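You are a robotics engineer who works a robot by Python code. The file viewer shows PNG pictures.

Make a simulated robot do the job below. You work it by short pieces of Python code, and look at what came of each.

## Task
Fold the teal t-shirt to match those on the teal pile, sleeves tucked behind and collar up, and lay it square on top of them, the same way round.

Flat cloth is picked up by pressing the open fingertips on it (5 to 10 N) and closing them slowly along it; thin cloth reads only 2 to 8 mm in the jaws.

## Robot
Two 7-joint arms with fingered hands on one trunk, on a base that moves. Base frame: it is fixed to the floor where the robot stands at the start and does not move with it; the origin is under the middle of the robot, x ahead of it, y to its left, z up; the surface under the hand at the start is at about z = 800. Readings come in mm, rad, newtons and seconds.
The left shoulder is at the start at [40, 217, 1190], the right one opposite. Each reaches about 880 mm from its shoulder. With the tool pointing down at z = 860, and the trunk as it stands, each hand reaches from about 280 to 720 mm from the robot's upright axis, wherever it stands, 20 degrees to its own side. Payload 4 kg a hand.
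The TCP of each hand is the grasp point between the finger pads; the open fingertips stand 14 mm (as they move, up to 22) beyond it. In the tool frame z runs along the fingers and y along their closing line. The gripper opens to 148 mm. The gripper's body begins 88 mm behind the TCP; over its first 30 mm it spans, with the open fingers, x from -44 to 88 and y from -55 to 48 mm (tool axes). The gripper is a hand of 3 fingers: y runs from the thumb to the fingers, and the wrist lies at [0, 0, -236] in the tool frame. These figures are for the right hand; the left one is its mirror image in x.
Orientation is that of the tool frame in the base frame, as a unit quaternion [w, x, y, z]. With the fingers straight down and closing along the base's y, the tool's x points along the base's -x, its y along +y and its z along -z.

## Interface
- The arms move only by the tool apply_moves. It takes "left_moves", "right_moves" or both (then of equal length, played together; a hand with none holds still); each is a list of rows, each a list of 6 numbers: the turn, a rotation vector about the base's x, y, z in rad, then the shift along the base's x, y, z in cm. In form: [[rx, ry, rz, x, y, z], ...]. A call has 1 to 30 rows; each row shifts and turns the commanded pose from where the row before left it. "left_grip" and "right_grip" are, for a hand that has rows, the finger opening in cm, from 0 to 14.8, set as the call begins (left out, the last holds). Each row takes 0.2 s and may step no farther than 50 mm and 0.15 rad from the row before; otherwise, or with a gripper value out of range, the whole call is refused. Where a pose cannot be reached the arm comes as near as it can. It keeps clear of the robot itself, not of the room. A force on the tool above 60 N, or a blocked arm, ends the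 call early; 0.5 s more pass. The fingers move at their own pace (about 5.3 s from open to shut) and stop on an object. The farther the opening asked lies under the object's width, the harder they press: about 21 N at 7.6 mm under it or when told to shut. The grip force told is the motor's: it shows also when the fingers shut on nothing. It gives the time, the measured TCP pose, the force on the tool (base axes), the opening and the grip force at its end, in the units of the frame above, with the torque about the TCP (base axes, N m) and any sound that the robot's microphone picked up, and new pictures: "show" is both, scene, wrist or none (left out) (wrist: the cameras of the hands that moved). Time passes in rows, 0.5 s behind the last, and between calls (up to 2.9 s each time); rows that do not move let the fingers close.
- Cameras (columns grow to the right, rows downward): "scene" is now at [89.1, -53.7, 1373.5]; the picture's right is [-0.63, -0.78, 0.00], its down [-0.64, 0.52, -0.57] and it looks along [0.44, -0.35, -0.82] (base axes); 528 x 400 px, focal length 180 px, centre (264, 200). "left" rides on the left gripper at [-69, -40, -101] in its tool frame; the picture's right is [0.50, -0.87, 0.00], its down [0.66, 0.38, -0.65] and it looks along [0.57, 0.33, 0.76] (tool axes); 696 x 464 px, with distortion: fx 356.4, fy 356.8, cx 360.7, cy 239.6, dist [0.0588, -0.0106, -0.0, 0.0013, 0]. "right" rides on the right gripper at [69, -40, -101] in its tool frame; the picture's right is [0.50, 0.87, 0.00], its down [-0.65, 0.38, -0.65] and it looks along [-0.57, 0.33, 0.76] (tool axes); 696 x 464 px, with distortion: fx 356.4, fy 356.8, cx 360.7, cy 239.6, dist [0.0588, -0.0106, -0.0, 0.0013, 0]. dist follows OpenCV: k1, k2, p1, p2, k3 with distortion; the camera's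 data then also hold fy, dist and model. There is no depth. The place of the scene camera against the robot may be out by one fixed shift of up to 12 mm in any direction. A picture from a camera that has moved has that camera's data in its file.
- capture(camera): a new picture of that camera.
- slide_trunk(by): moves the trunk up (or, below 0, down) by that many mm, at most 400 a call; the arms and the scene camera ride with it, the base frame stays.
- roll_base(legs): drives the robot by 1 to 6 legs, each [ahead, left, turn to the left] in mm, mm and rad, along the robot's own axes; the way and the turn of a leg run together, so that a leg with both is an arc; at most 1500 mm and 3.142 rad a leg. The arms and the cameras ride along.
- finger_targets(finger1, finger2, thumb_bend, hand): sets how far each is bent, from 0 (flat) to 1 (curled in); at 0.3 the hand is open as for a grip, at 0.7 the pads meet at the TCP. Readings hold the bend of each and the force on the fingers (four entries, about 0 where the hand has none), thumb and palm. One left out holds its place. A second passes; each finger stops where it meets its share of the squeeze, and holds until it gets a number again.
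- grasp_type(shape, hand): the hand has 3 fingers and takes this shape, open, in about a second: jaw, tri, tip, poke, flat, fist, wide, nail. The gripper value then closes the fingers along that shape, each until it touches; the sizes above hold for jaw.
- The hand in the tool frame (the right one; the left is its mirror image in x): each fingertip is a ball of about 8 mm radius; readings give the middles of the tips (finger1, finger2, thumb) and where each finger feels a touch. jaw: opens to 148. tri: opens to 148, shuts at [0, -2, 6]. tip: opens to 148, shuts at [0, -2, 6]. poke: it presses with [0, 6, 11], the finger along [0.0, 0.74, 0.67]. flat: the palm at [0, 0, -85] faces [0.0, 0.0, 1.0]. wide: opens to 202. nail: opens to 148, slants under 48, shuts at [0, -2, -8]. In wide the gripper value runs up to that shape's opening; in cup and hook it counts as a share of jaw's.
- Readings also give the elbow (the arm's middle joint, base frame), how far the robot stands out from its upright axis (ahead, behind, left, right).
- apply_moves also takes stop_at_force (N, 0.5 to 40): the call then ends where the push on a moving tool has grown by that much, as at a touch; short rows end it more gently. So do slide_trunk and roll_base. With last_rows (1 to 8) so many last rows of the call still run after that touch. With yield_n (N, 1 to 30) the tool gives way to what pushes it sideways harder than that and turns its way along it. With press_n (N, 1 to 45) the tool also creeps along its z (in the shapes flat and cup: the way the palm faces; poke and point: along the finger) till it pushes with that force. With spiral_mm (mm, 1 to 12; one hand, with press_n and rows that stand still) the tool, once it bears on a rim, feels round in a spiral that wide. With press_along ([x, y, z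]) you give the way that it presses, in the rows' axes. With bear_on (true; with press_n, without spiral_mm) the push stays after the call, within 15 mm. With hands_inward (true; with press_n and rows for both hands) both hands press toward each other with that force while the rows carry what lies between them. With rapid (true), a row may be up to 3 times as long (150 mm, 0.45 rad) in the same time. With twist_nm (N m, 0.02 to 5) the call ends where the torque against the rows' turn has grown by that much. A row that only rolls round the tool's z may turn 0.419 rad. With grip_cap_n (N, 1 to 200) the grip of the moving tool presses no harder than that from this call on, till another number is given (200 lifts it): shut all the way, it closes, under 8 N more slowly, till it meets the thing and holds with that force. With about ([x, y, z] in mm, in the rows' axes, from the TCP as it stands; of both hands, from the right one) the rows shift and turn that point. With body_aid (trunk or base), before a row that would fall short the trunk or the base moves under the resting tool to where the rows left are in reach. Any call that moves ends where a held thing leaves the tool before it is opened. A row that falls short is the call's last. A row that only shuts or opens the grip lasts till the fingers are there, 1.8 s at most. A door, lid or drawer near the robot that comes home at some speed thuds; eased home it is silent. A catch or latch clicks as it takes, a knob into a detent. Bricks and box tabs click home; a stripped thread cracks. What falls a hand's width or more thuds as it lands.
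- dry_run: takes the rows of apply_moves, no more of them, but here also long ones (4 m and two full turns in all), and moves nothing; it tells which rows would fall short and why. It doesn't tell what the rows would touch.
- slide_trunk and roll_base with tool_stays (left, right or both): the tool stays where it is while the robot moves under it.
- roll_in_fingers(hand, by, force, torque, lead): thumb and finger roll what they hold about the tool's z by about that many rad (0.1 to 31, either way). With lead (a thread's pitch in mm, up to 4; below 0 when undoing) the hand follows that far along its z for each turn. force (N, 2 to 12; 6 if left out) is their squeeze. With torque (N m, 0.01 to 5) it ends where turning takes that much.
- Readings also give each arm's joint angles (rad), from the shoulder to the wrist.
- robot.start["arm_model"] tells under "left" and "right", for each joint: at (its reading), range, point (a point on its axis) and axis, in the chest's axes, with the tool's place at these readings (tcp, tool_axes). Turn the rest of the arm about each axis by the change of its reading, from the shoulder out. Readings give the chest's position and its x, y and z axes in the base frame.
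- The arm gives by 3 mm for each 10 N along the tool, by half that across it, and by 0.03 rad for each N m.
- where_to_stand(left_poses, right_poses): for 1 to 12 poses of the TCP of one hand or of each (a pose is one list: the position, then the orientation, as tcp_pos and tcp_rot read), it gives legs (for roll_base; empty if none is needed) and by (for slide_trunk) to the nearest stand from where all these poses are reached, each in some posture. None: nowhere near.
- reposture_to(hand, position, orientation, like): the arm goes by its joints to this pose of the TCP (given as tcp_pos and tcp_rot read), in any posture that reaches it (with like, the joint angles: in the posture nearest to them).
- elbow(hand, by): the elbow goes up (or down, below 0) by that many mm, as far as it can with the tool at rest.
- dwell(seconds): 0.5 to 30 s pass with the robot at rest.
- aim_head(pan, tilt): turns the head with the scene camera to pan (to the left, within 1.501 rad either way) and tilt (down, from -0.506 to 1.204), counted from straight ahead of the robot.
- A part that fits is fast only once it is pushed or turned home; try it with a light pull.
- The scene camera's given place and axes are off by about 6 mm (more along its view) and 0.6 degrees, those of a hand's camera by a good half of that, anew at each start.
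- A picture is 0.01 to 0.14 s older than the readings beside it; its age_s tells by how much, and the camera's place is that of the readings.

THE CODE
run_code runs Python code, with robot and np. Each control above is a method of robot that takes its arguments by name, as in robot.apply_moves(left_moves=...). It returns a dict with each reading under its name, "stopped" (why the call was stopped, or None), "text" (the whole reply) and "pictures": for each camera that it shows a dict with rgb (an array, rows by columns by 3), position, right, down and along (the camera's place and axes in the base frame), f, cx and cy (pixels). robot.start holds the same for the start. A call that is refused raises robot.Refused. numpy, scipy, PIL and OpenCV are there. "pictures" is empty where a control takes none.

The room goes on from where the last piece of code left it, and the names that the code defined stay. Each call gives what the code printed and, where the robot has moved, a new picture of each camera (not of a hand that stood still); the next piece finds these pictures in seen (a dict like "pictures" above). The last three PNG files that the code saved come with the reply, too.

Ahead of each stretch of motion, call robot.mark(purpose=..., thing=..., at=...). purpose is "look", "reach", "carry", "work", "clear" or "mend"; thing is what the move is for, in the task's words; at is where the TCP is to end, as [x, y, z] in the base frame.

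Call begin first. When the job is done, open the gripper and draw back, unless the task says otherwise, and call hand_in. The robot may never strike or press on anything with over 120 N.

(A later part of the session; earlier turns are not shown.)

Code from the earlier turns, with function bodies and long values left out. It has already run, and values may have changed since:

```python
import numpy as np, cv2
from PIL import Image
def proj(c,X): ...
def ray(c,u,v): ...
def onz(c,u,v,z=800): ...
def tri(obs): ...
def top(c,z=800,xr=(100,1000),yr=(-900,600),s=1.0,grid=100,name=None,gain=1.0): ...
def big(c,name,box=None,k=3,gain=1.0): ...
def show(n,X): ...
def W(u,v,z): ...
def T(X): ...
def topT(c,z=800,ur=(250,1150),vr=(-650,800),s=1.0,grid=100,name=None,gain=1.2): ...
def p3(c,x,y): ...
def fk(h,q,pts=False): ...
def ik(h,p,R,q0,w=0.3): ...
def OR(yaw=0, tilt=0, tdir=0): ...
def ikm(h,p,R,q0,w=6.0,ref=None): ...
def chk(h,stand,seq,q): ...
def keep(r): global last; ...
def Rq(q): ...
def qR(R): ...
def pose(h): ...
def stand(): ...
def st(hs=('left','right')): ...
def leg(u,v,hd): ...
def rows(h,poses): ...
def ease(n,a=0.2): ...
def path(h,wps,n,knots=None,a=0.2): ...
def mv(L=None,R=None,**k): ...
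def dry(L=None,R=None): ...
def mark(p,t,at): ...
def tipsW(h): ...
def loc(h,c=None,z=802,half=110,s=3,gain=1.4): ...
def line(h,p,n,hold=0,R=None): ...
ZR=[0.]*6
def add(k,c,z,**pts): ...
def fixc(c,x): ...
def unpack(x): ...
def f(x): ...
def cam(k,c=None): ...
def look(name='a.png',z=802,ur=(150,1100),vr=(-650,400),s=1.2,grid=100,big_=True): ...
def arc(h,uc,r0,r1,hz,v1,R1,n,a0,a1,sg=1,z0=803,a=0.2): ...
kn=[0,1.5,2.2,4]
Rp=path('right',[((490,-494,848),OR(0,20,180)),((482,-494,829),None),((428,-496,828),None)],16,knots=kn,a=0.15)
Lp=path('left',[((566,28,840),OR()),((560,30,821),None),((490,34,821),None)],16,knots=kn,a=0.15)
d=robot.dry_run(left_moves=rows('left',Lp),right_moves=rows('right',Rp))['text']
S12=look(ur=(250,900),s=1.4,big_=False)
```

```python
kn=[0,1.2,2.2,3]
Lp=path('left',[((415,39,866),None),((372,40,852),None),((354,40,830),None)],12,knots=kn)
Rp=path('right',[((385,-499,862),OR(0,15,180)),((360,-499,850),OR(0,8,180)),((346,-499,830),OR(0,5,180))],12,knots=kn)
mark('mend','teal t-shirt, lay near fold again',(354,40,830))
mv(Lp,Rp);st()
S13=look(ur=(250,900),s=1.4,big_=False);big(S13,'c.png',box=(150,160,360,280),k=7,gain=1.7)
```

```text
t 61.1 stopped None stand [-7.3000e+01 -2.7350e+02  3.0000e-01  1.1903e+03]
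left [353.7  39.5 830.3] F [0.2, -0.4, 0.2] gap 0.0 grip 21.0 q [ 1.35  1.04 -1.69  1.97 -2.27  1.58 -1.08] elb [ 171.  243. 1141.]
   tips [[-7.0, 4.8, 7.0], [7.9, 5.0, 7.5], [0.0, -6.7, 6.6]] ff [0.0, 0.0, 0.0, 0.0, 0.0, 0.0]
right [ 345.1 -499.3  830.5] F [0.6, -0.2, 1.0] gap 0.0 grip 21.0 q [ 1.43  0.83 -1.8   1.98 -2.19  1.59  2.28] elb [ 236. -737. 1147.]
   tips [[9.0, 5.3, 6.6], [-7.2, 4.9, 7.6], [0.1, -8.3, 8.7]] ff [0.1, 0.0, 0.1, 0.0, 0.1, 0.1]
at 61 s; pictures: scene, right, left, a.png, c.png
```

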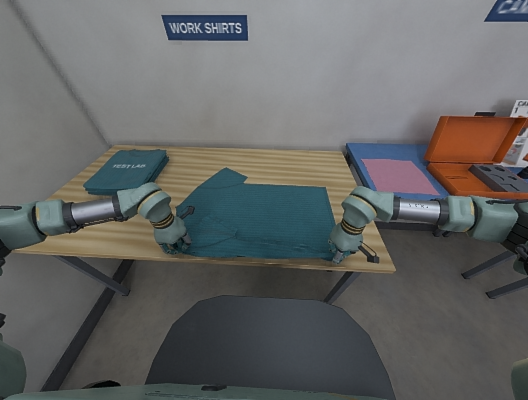

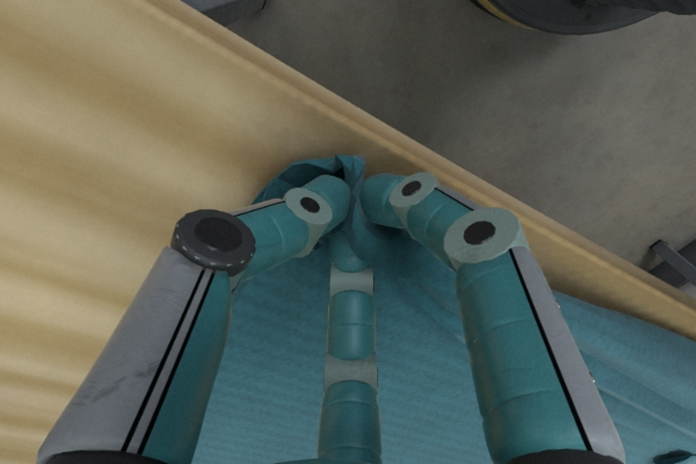

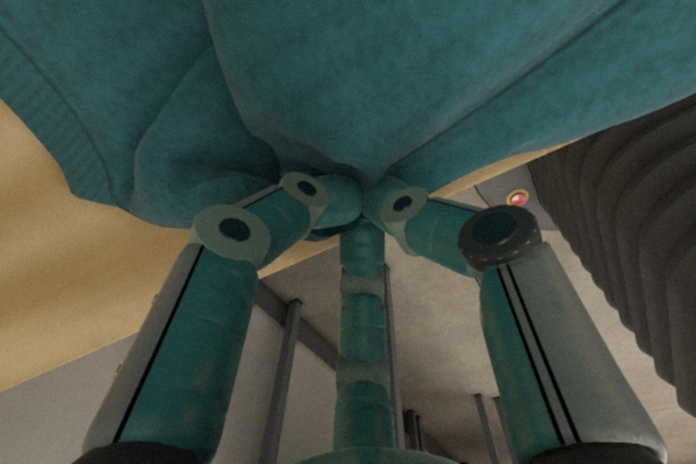

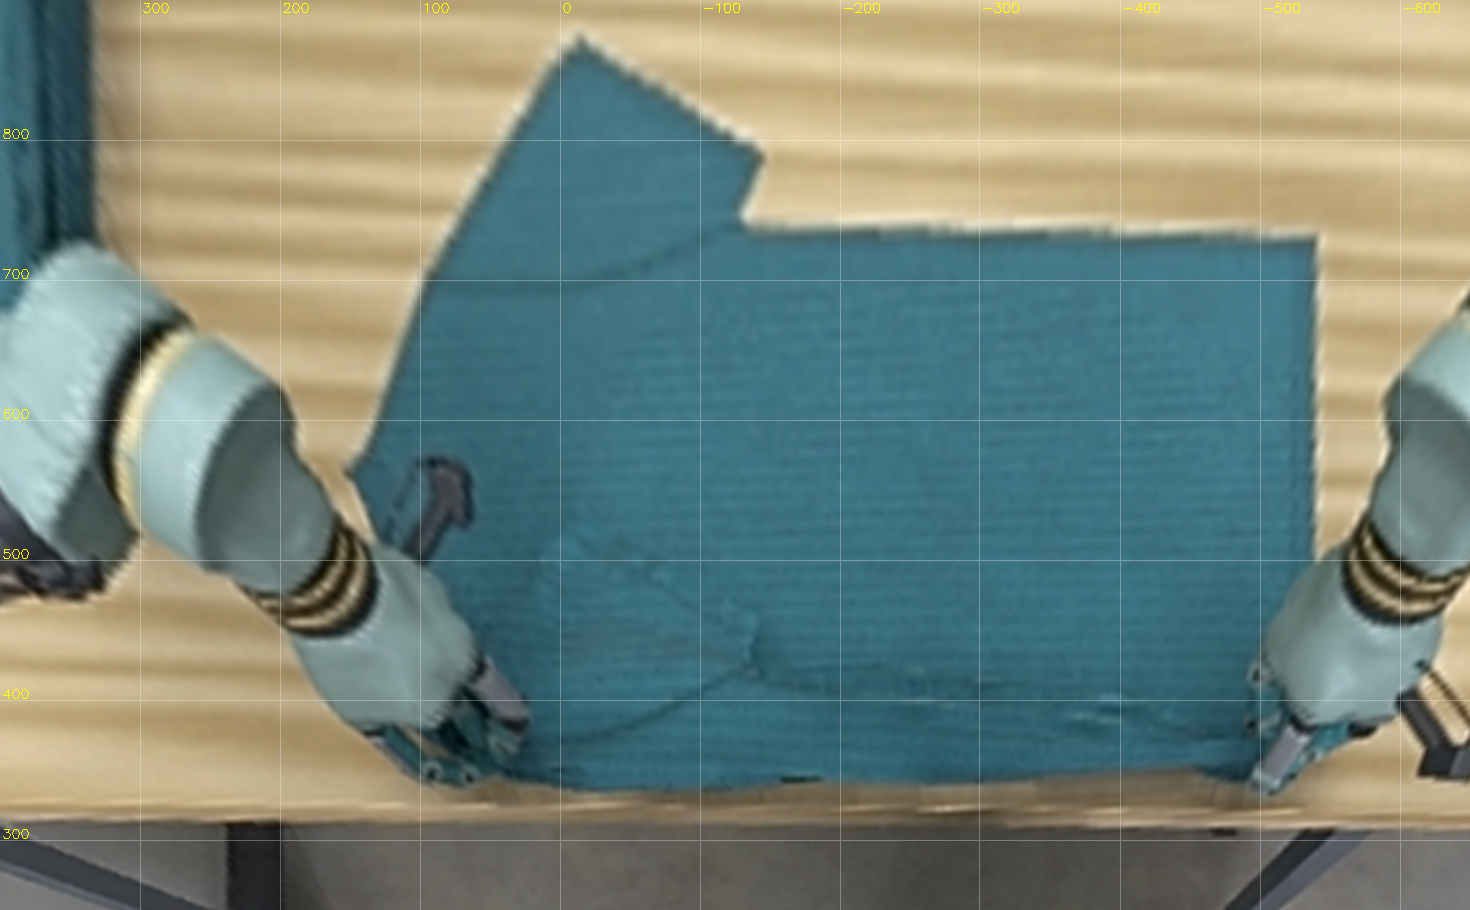

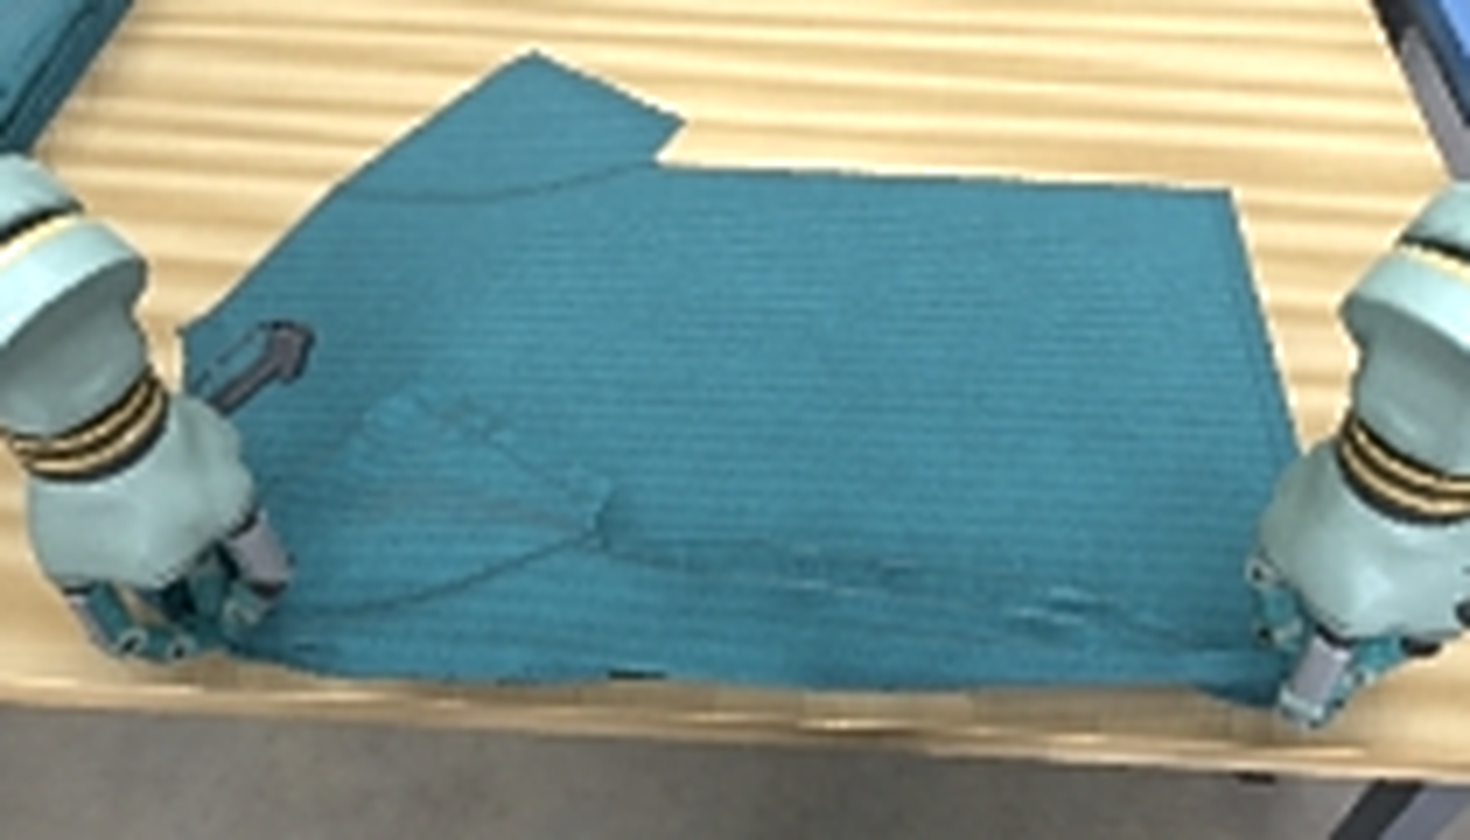

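```python
mark('mend','teal t-shirt, lay near fold again',(380,40,828))
mv(L=line('left',(380,40,828),4),R=line('right',(372,-500,830),4,R=OR()));
mark('clear','teal t-shirt, near side',(384,40,890))
mv(L=line('left',(382,40,834),5)+[((384,40,z),OR()) for z in (845,862,880,890)],R=line('right',(375,-500,836),5)+[((378,-500,z),OR()) for z in (847,864,880,890)],left_grip=3.6,right_grip=3.6);st()
S14=look(ur=(250,900),s=1.4,big_=False);big(S14,'c.png',box=(150,160,360,280),k=7,gain=1.7)
```

```text
t 65.7 stopped None stand [-7.3000e+01 -2.7350e+02  3.0000e-01  1.1851e+03]
left [384.2  40.  889.4] F [-0.1, -0.1, -0.3] gap 36.0 grip 0.1 q [ 1.5   1.01 -1.66  1.91 -2.19  1.72 -1.2 ] elb [ 184.  237. 1167.]
   tips [[-21.5, 12.8, 5.8], [22.3, 13.0, 6.1], [0.0, -26.0, 6.0]] ff [0.0, 0.0, 0.0, 0.0, 0.2, 0.0]
right [ 377.5 -499.9  890.1] F [0.3, -0.6, -0.2] gap 35.8 grip 0.0 q [ 1.59  0.83 -1.79  1.99 -2.14  1.64  2.25] elb [ 239. -739. 1185.]
   tips [[21.8, 13.3, 5.5], [-22.1, 13.8, 6.3], [0.5, -25.9, 6.5]] ff [0.0, 0.0, 0.1, 0.0, 0.0, 0.1]
at 66 s; pictures: scene, right, left, a.png, c.png
```

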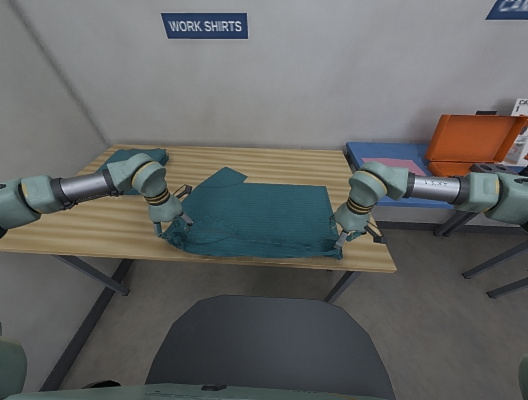

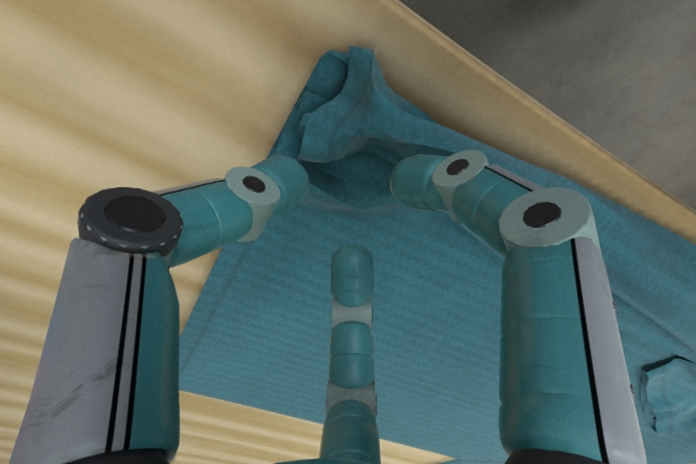

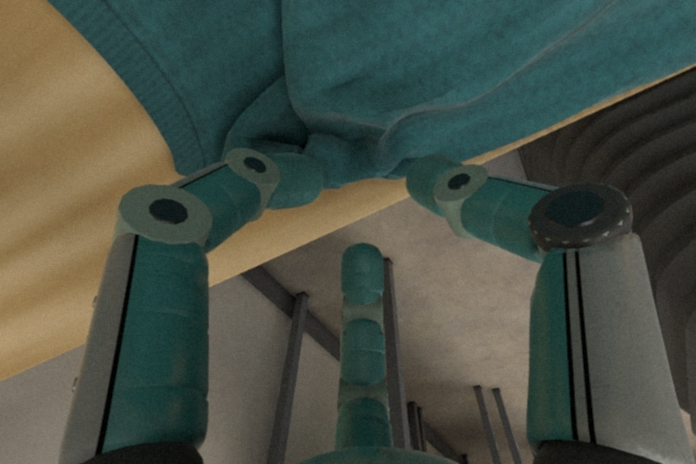

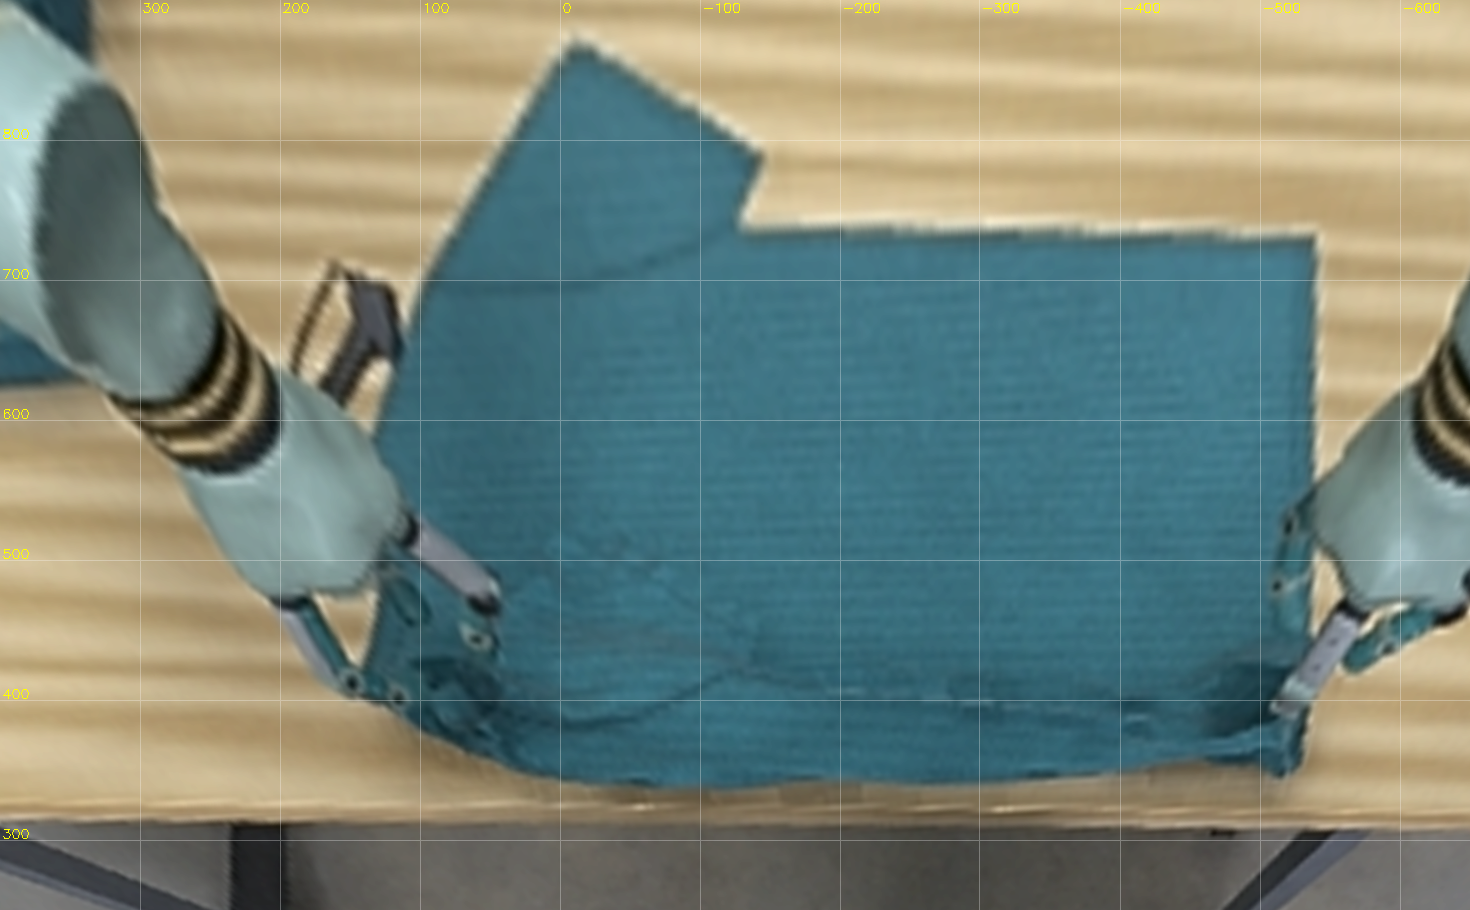

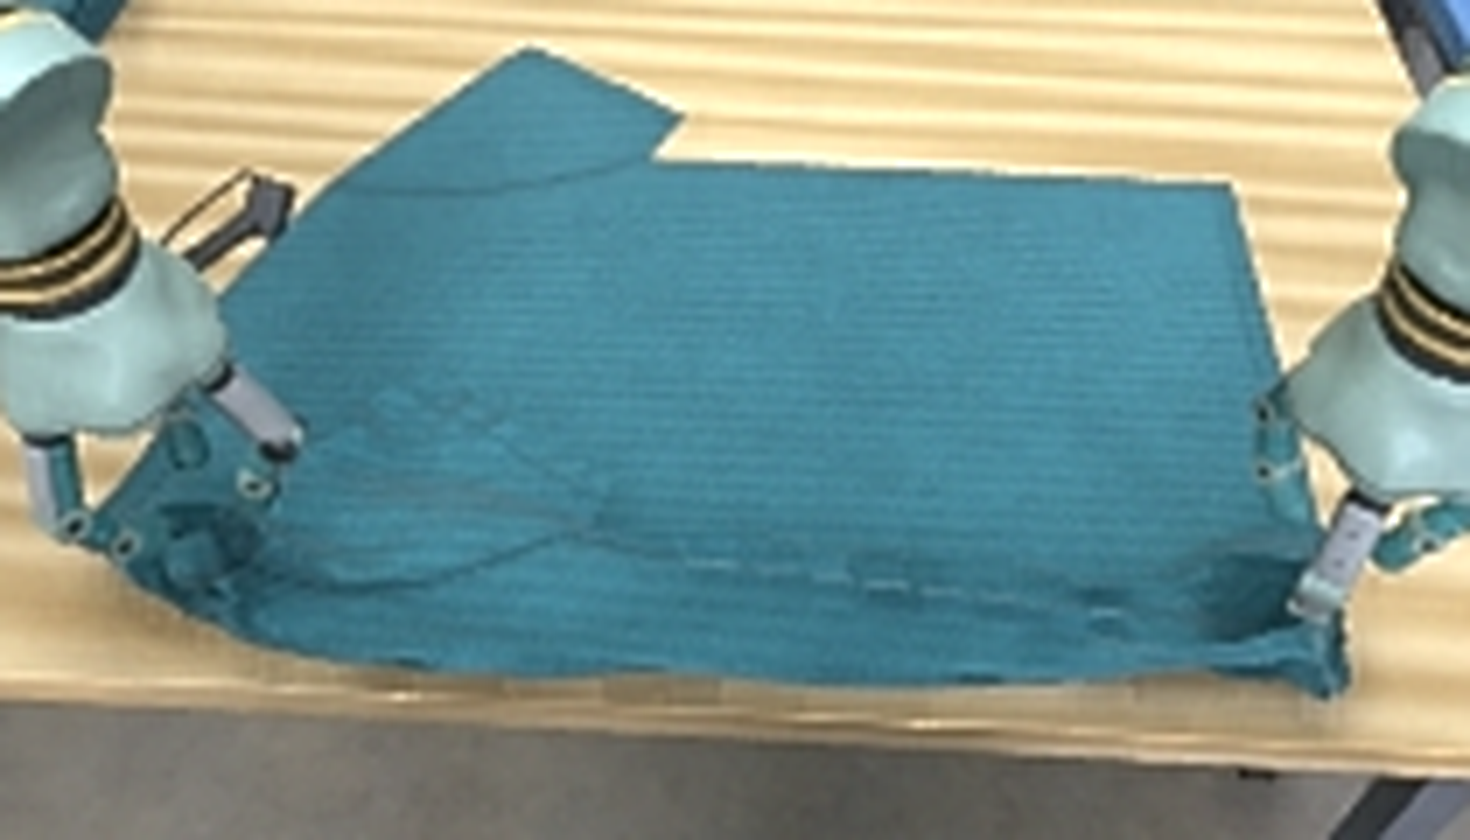

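```python
cl=robot.capture(camera='left')['pictures']['left'];cr=robot.capture(camera='right')['pictures']['right']
big(cl,'a.png',box=(120,0,560,260),k=3.4,gain=2.3);big(cr,'b.png',box=(200,20,560,260),k=4,gain=1.8)
a=topT(cam('left',cl),z=808,ur=(310,500),vr=(-80,170),s=3.5,grid=50,gain=2.0);b=topT(cam('right',cr),z=808,ur=(310,500),vr=(-580,-380),s=3.5,grid=50,gain=1.8)
Image.fromarray(np.hstack([a,b])).save('c.png')
```

```text
at 66 s; pictures: a.png, b.png, c.png
```

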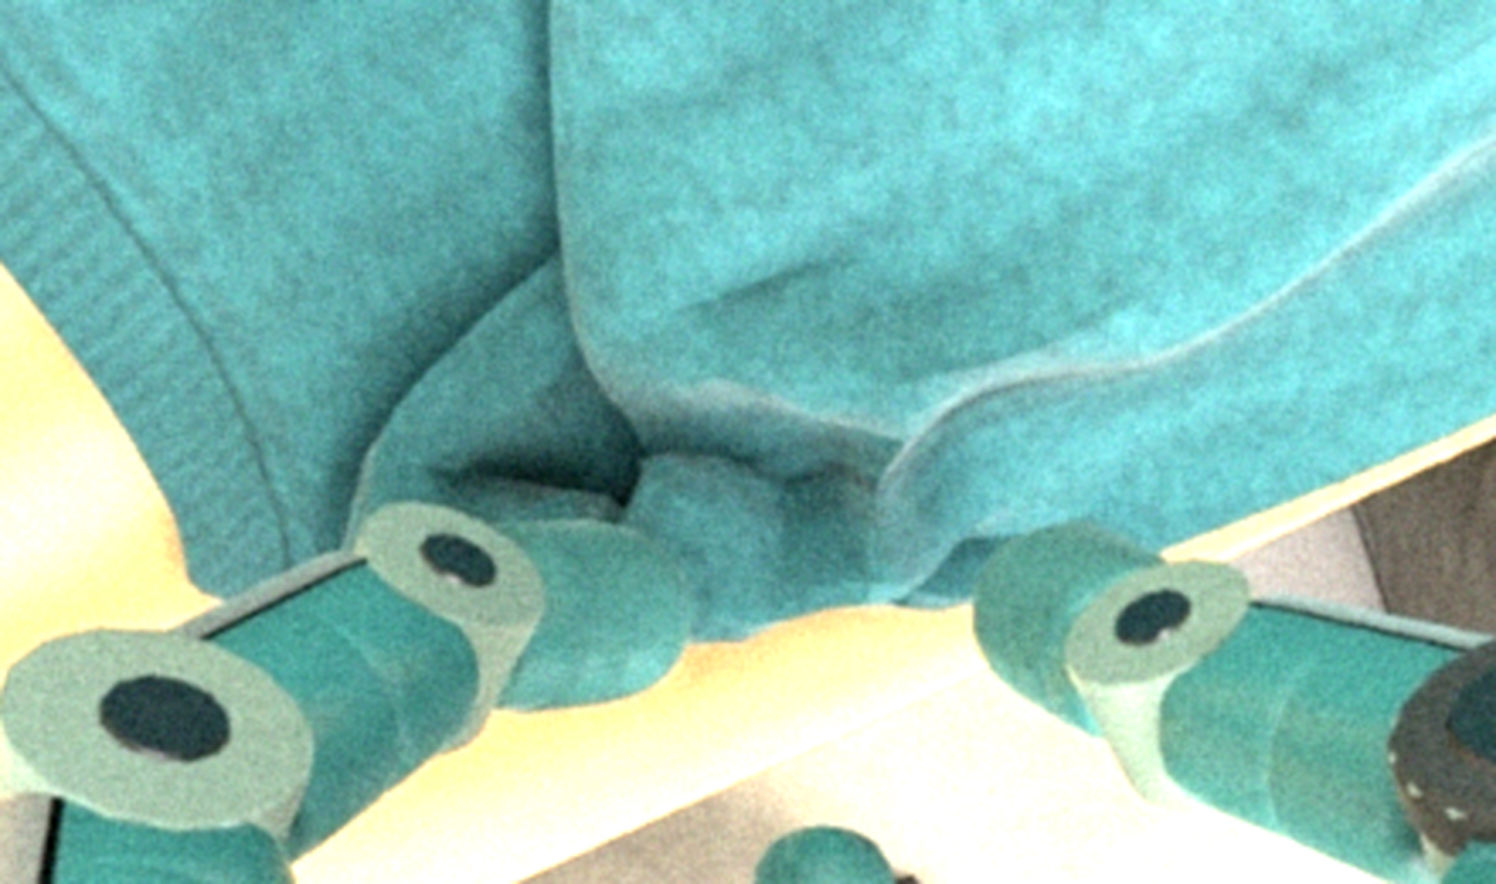

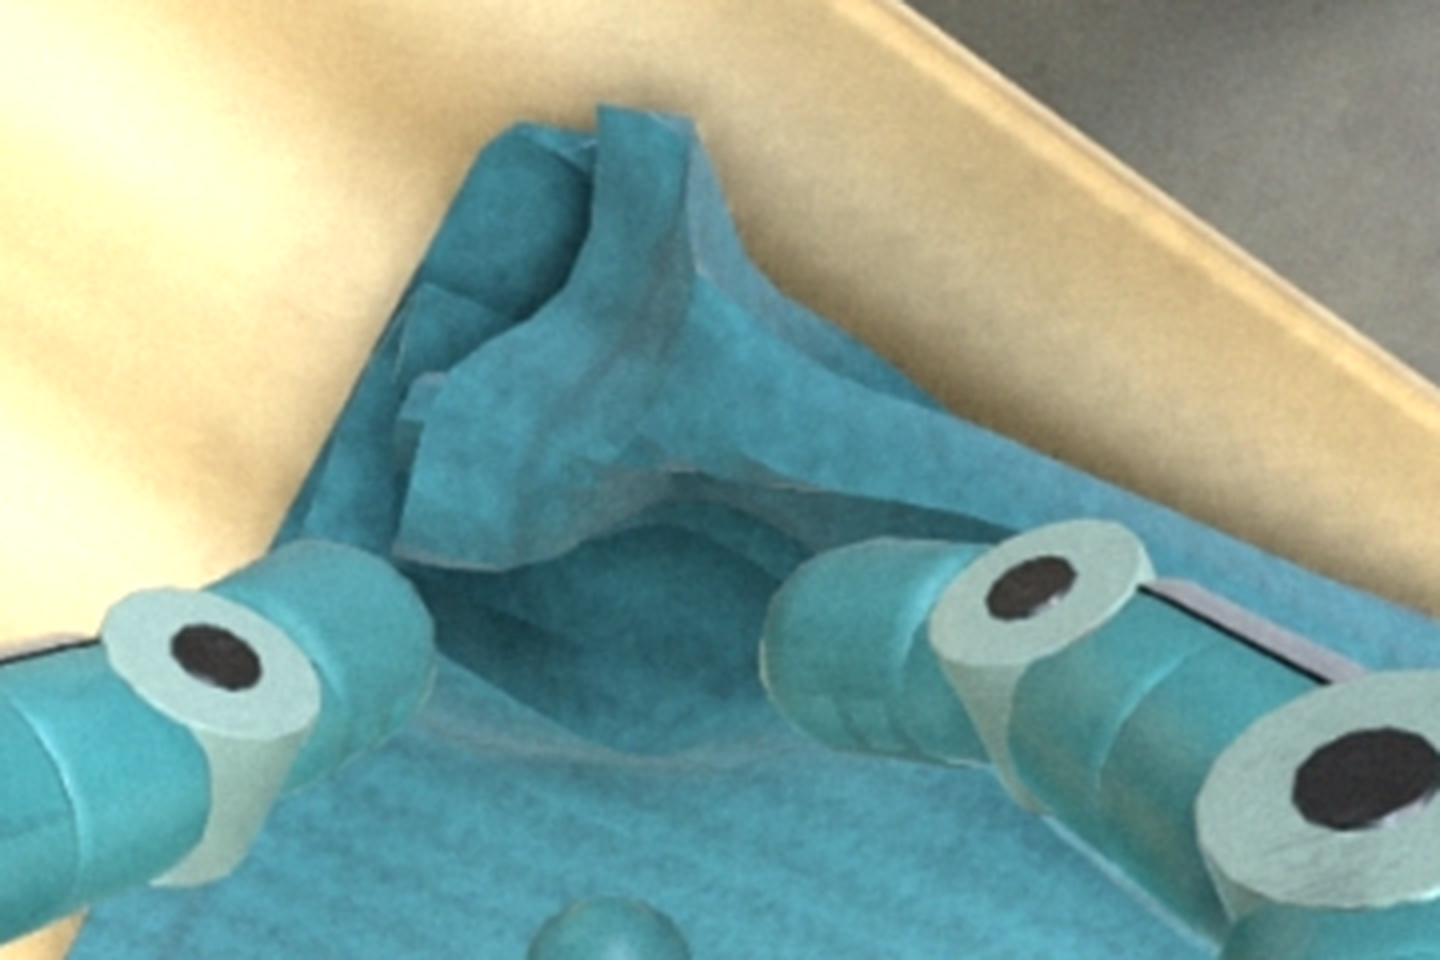

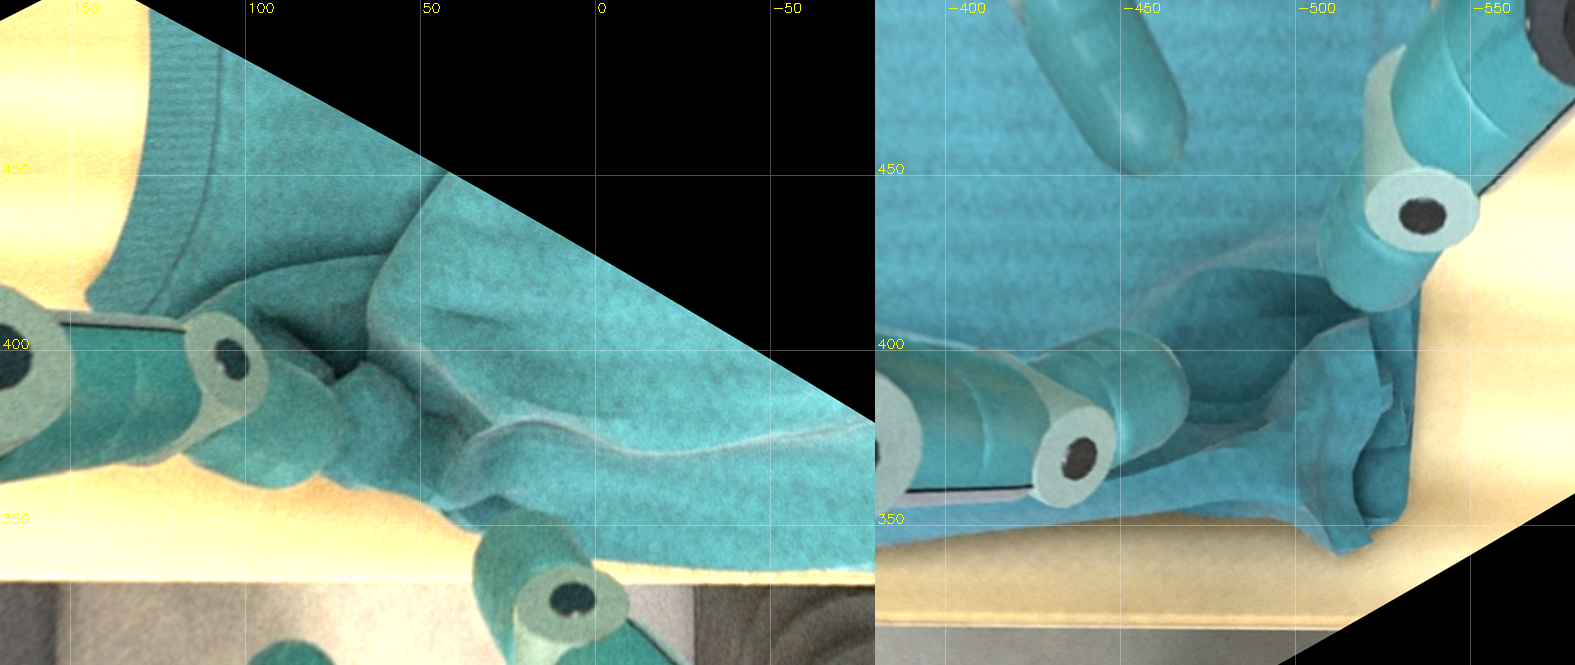

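```python
mark('mend','teal t-shirt, near sleeve tip and hem corner',(490,-8,848))
mv(L=path('left',[((450,15,878),None),((490,-8,848),OR())],7),R=path('right',[((398,-508,858),OR())],7),left_grip=3.0,right_grip=3.0);st()
cl2=robot.capture(camera='left')['pictures']['left'];cr2=robot.capture(camera='right')['pictures']['right']
Image.fromarray(np.hstack([loc('left',cam('left',cl2),z=806,gain=2.0,half=100,s=4),loc('right',cam('right',cr2),z=820,gain=1.8,half=100,s=4)])).save('a.png')
big(cr2,'b.png',box=(200,20,560,260),k=4,gain=1.8)
S15=look('c.png',ur=(300,600),vr=(-600,200),s=2,big_=False)
```

```text
t 67.7 stopped None stand [-7.3000e+01 -2.7350e+02  3.0000e-01  1.1853e+03]
left [490.   -7.6 848.3] F [0.1, 0.0, 0.1] gap 29.3 grip 0.0 q [ 1.44  0.68 -1.67  1.42 -2.15  1.65 -1.33] elb [ 265.  152. 1143.]
   tips [[-20.3, 12.1, 5.8], [20.4, 11.7, 5.2], [0.6, -22.9, 6.3]] ff [0.0, 0.1, 0.1, 0.0, 0.1, 0.1]
right [ 397.8 -508.9  857.8] F [-0.3, -0.3, 0.7] gap 30.1 grip 0.1 q [ 1.52  0.82 -1.8   1.88 -2.15  1.58  2.19] elb [ 242. -735. 1167.]
   tips [[19.9, 12.2, 5.6], [-19.9, 11.8, 6.1], [-0.2, -23.2, 5.5]] ff [0.1, 0.0, 0.0, 0.0, 0.0, 0.0]
at 68 s; pictures: scene, right, left, a.png, b.png, c.png
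```

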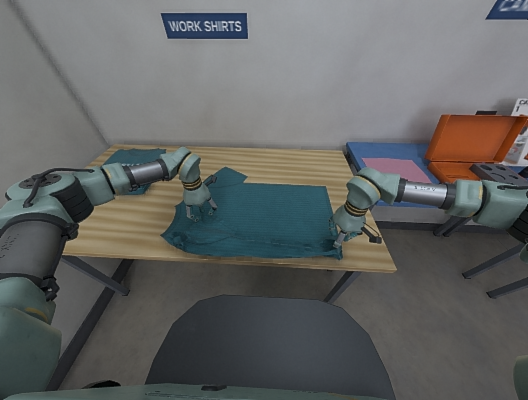

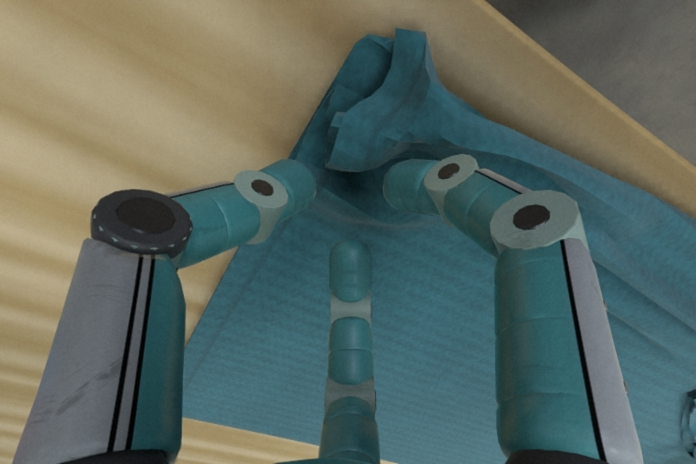

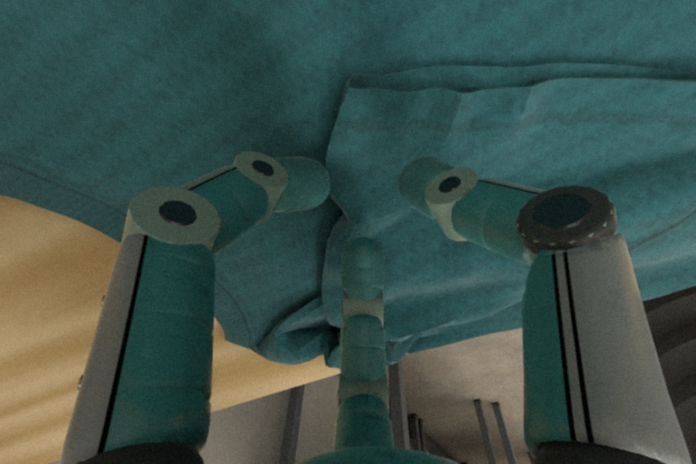

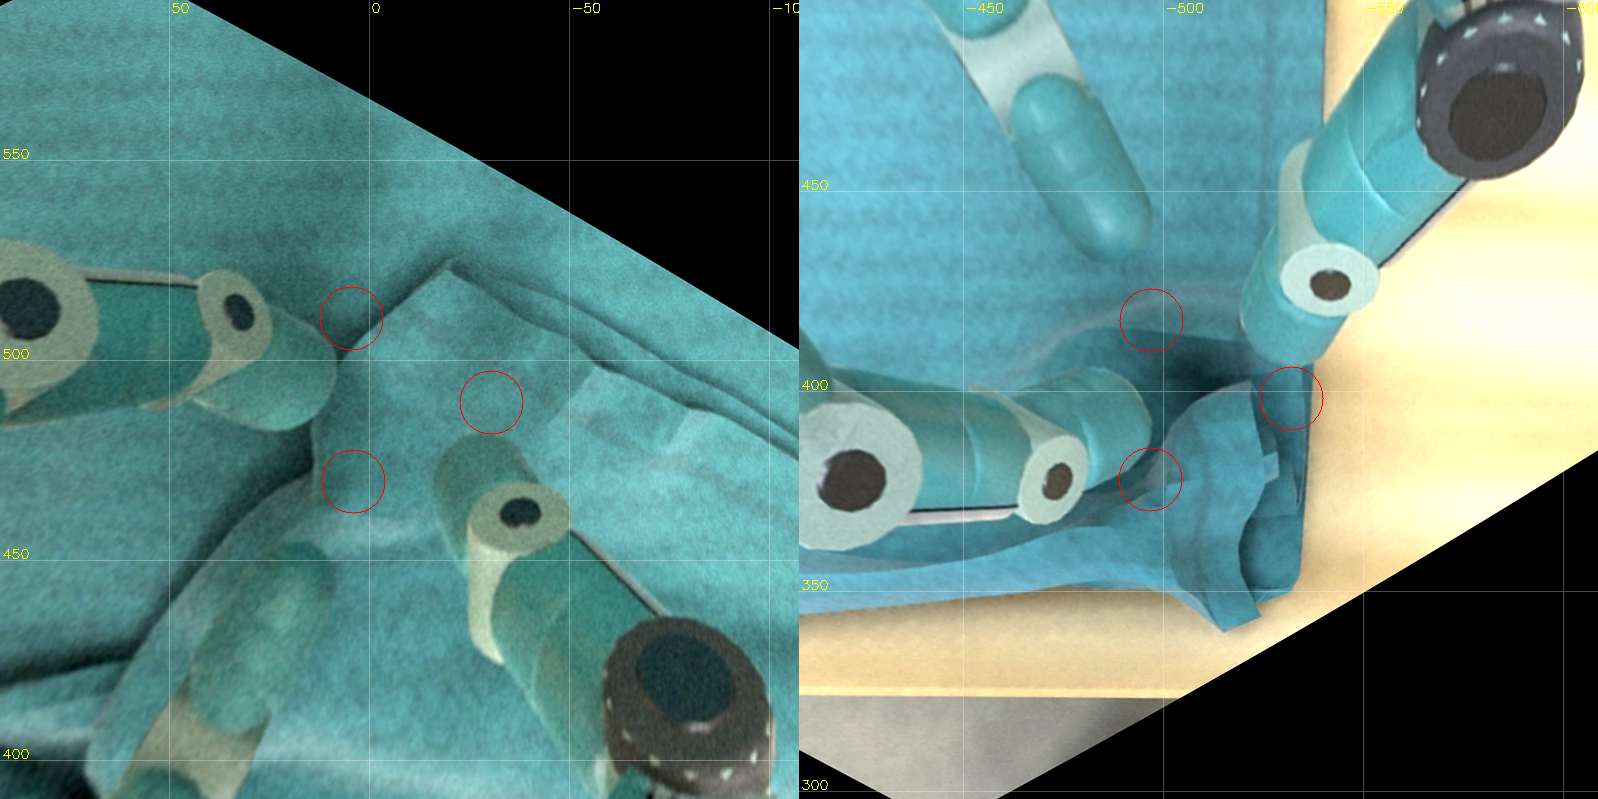

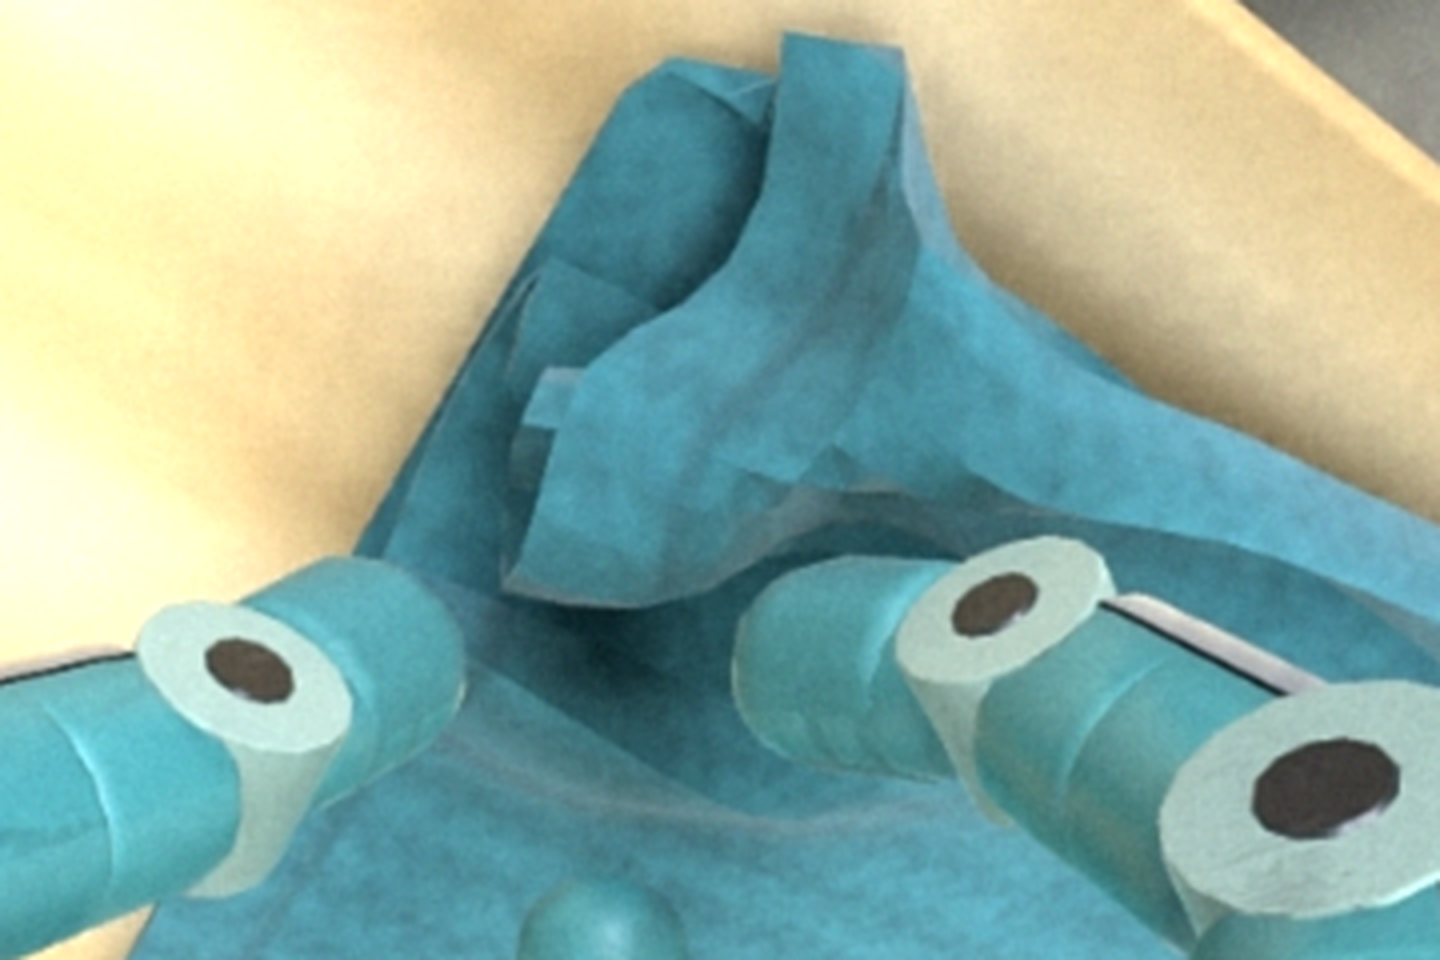

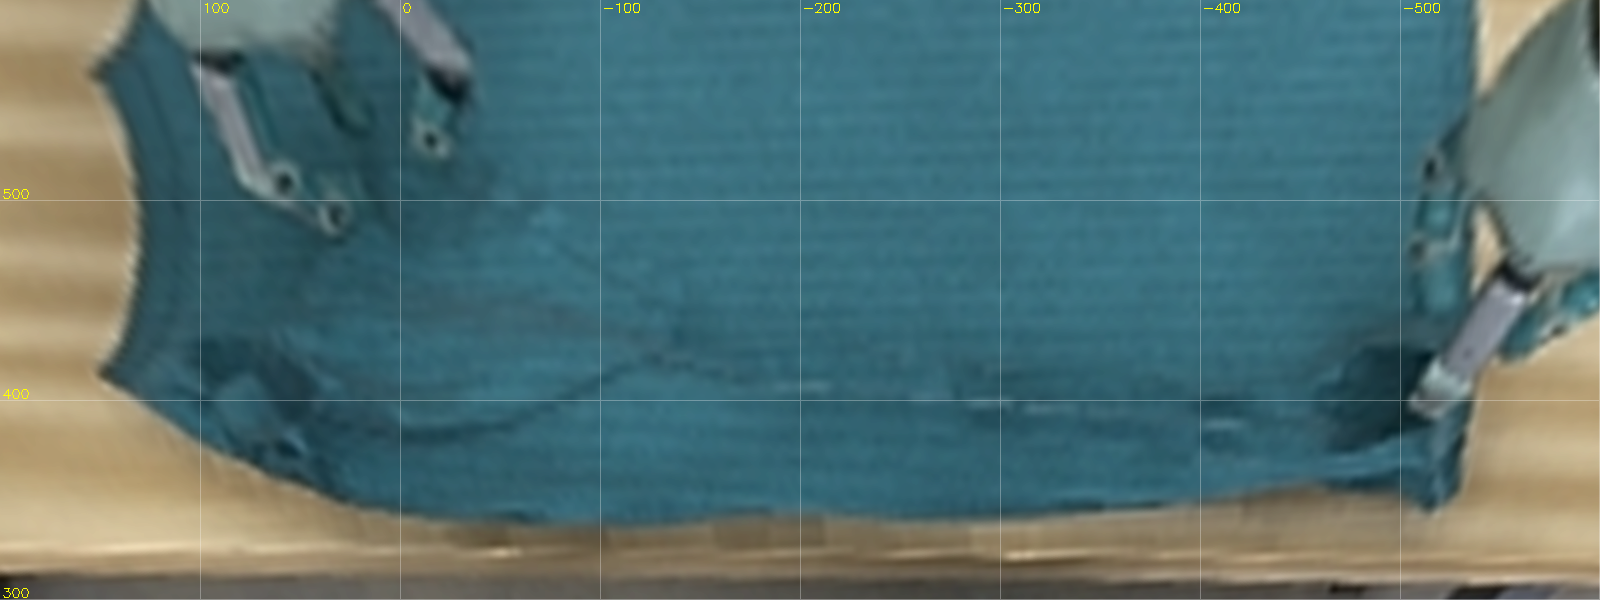

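```python
a,b=cam('right',cr),cam('right',cr2)
for n,(p,q) in dict(nose=((395,553),(503,585)),ridge=((598,103),(783,32)),ridge2=((695,118),(902,48)),step=((428,283),(553,257)),tab=((415,378),(543,368)),fold=((520,122),(668,58)),valley=((690,470),(850,490)),hump=((630,757),(770,822))).items():
    X,e=tri([(a,200+p[0]/4-.4,20+p[1]/4-.4),(b,200+q[0]/4-.4,20+q[1]/4-.4)]);print(n,np.round(T(X),1),e)
big(cl2,'a.png',box=(200,30,560,400),k=3.4,gain=2.3)
```

```text
nose [ 403.6 -521.2  817.7] [array([ 0.1, -0.2]), array([-0. ,  0.3])]
ridge [ 345.3 -522.2  807.7] [array([ 0., -0.]), array([0. , 0.1])]
ridge2 [ 340.9 -511.8  807.7] [array([-0.1, -0.3]), array([0.1, 0.5])]
step [ 373.8 -531.1  805.5] [array([-0. , -0.3]), array([0.1, 0.4])]
tab [ 379.4 -528.6  819.8] [array([-0.1, -0.8]), array([0.1, 1. ])]
fold [ 354.6 -528.5  794.4] [array([-0.1, -0.4]), array([0.1, 0.5])]
valley [ 379.5 -489.   803.8] [array([-0. ,  0.4]), array([ 0.1, -0.4])]
hump [ 414.5 -478.6  821.9] [array([ 0.2, -0.4]), array([-0.2,  0.5])]
at 68 s; pictures: a.png
```

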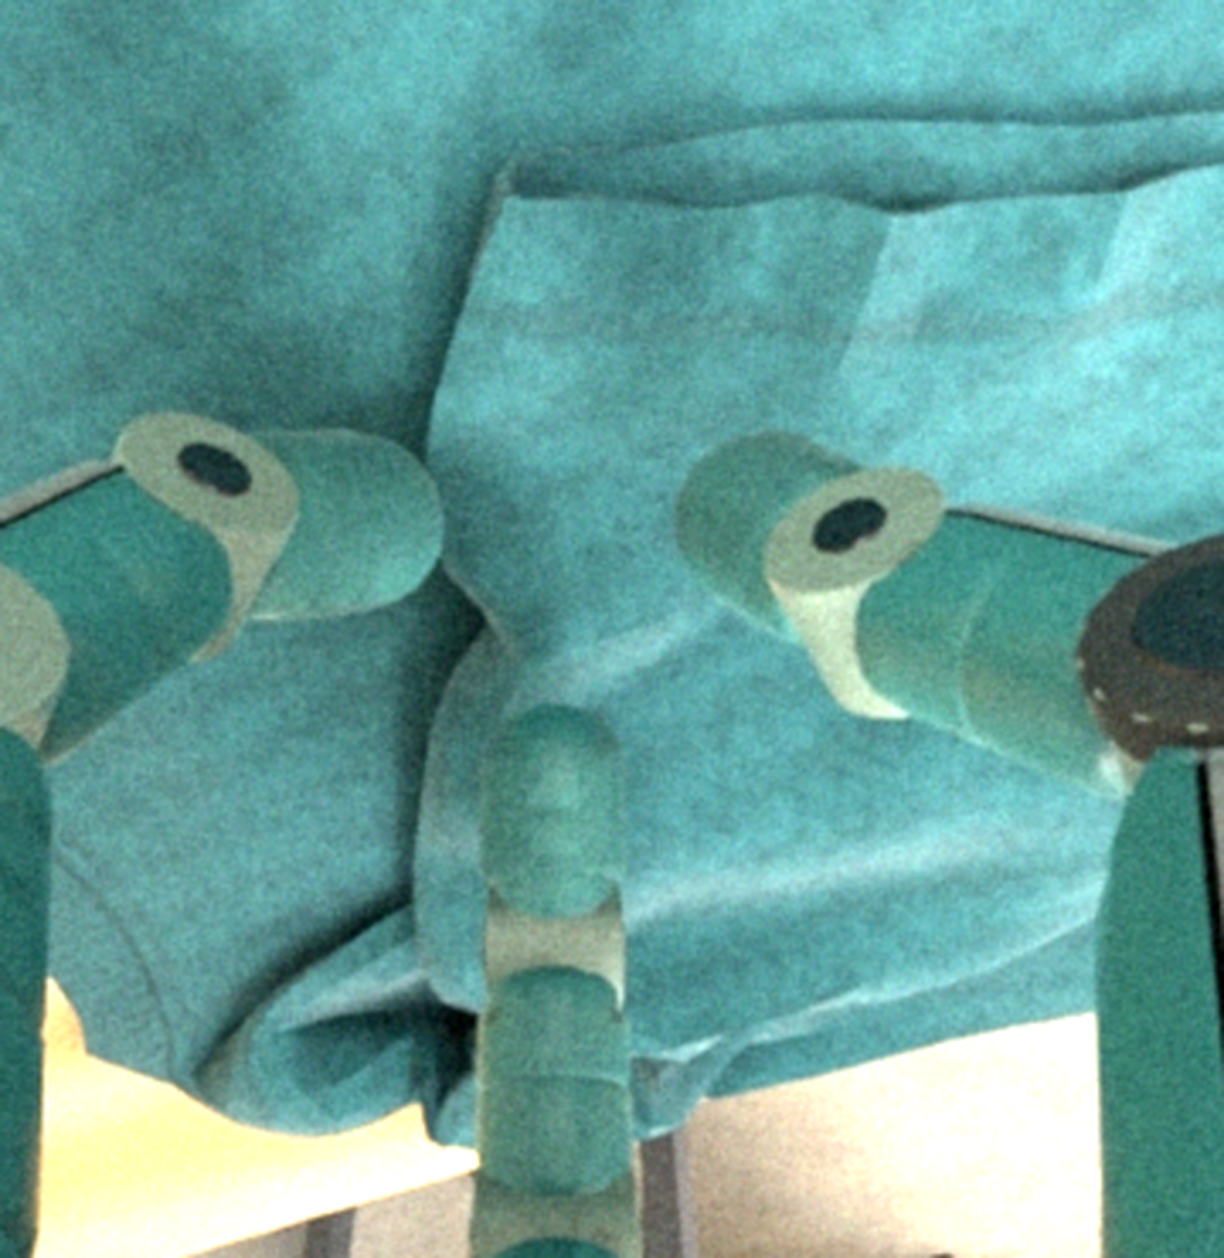

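```python
mark('mend','teal t-shirt, pinch sleeve tip and hem corner',(493,-21,820))
mv(L=path('left',[((493,-21,838),None),((493,-21,820),None)],6),R=path('right',[((421,-492,848),None),((421,-492,821),None)],6));st()
keep(robot.apply_moves(left_moves=[ZR]*6,right_moves=[ZR]*6,left_grip=0,right_grip=0));st()
mv(L=line('left',(488,-18,865),5),R=line('right',(415,-494,860),5));st()
S16=look(ur=(250,900),s=1.4,big_=False);big(S16,'c.png',box=(150,160,360,280),k=7,gain=1.7)
```

```text
t 69.5 stopped None stand [-7.3000e+01 -2.7350e+02  3.0000e-01  1.1853e+03]
left [492.9 -21.2 820.7] F [0.1, -0.1, 0.5] gap 29.3 grip 0.0 q [ 1.39  0.64 -1.67  1.38 -2.16  1.6  -1.3 ] elb [ 271.  139. 1126.]
   tips [[-20.3, 12.1, 5.8], [20.4, 11.7, 5.2], [0.6, -22.9, 6.3]] ff [0.0, 0.1, 0.1, 0.0, 0.0, 0.0]
right [ 421.3 -492.3  821.4] F [0.2, -0.3, 0.9] gap 30.1 grip 0.0 q [ 1.44  0.73 -1.8   1.74 -2.17  1.52  2.18] elb [ 260. -709. 1143.]
   tips [[19.9, 12.2, 5.6], [-19.9, 11.8, 6.1], [-0.2, -23.2, 5.5]] ff [0.0, 0.1, 0.0, 0.0, 0.1, 0.1]
t 72.4 stopped None stand [-7.3000e+01 -2.7350e+02  3.0000e-01  1.1853e+03]
left [492.9 -21.4 821.1] F [0.5, -0.6, 2.5] gap 0.0 grip 21.2 q [ 1.39  0.64 -1.67  1.38 -2.16  1.61 -1.3 ] elb [ 271.  139. 1127.]
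   tips [[-6.7, 5.2, 7.9], [5.8, 6.0, 7.1], [-0.5, -6.0, 6.9]] ff [0.1, 0.0, 0.0, 0.0, 0.1, 0.0]
right [ 421.2 -492.4  821.1] F [0.3, -0.8, 0.1] gap 0.0 grip 20.1 q [ 1.44  0.73 -1.8   1.74 -2.17  1.52  2.18] elb [ 260. -709. 1143.]
   tips [[4.8, 5.3, 8.0], [-5.2, 4.9, 7.2], [0.1, -4.1, 7.5]] ff [0.1, 0.0, 0.0, 0.1, 0.1, 0.0]
t 74.1 stopped None stand [-7.3000e+01 -2.7350e+02  3.0000e-01  1.1853e+03]
left [488.  -17.6 863.9] F [0.1, 0.1, -1.0] gap 0.0 grip 20.7 q [ 1.47  0.68 -1.67  1.45 -2.14  1.68 -1.31] elb [ 267.  150. 1153.]
   tips [[-6.7, 5.2, 7.9], [5.8, 6.0, 7.1], [-0.5, -6.0, 6.9]] ff [0.0, 0.0, 0.0, 0.1, 0.1, 0.1]
right [ 415.  -494.1  860. ] F [0.0, -0.3, -0.1] gap 0.0 grip 2.7 q [ 1.52  0.76 -1.78  1.81 -2.14  1.59  2.17] elb [ 256. -719. 1165.]
   tips [[5.6, 3.6, 7.9], [-6.2, 4.9, 7.9], [-0.2, -6.5, 6.4]] ff [0.0, 0.0, 0.0, 0.0, 0.0, 0.0]
at 74 s; pictures: scene, right, left, a.png, c.png
```

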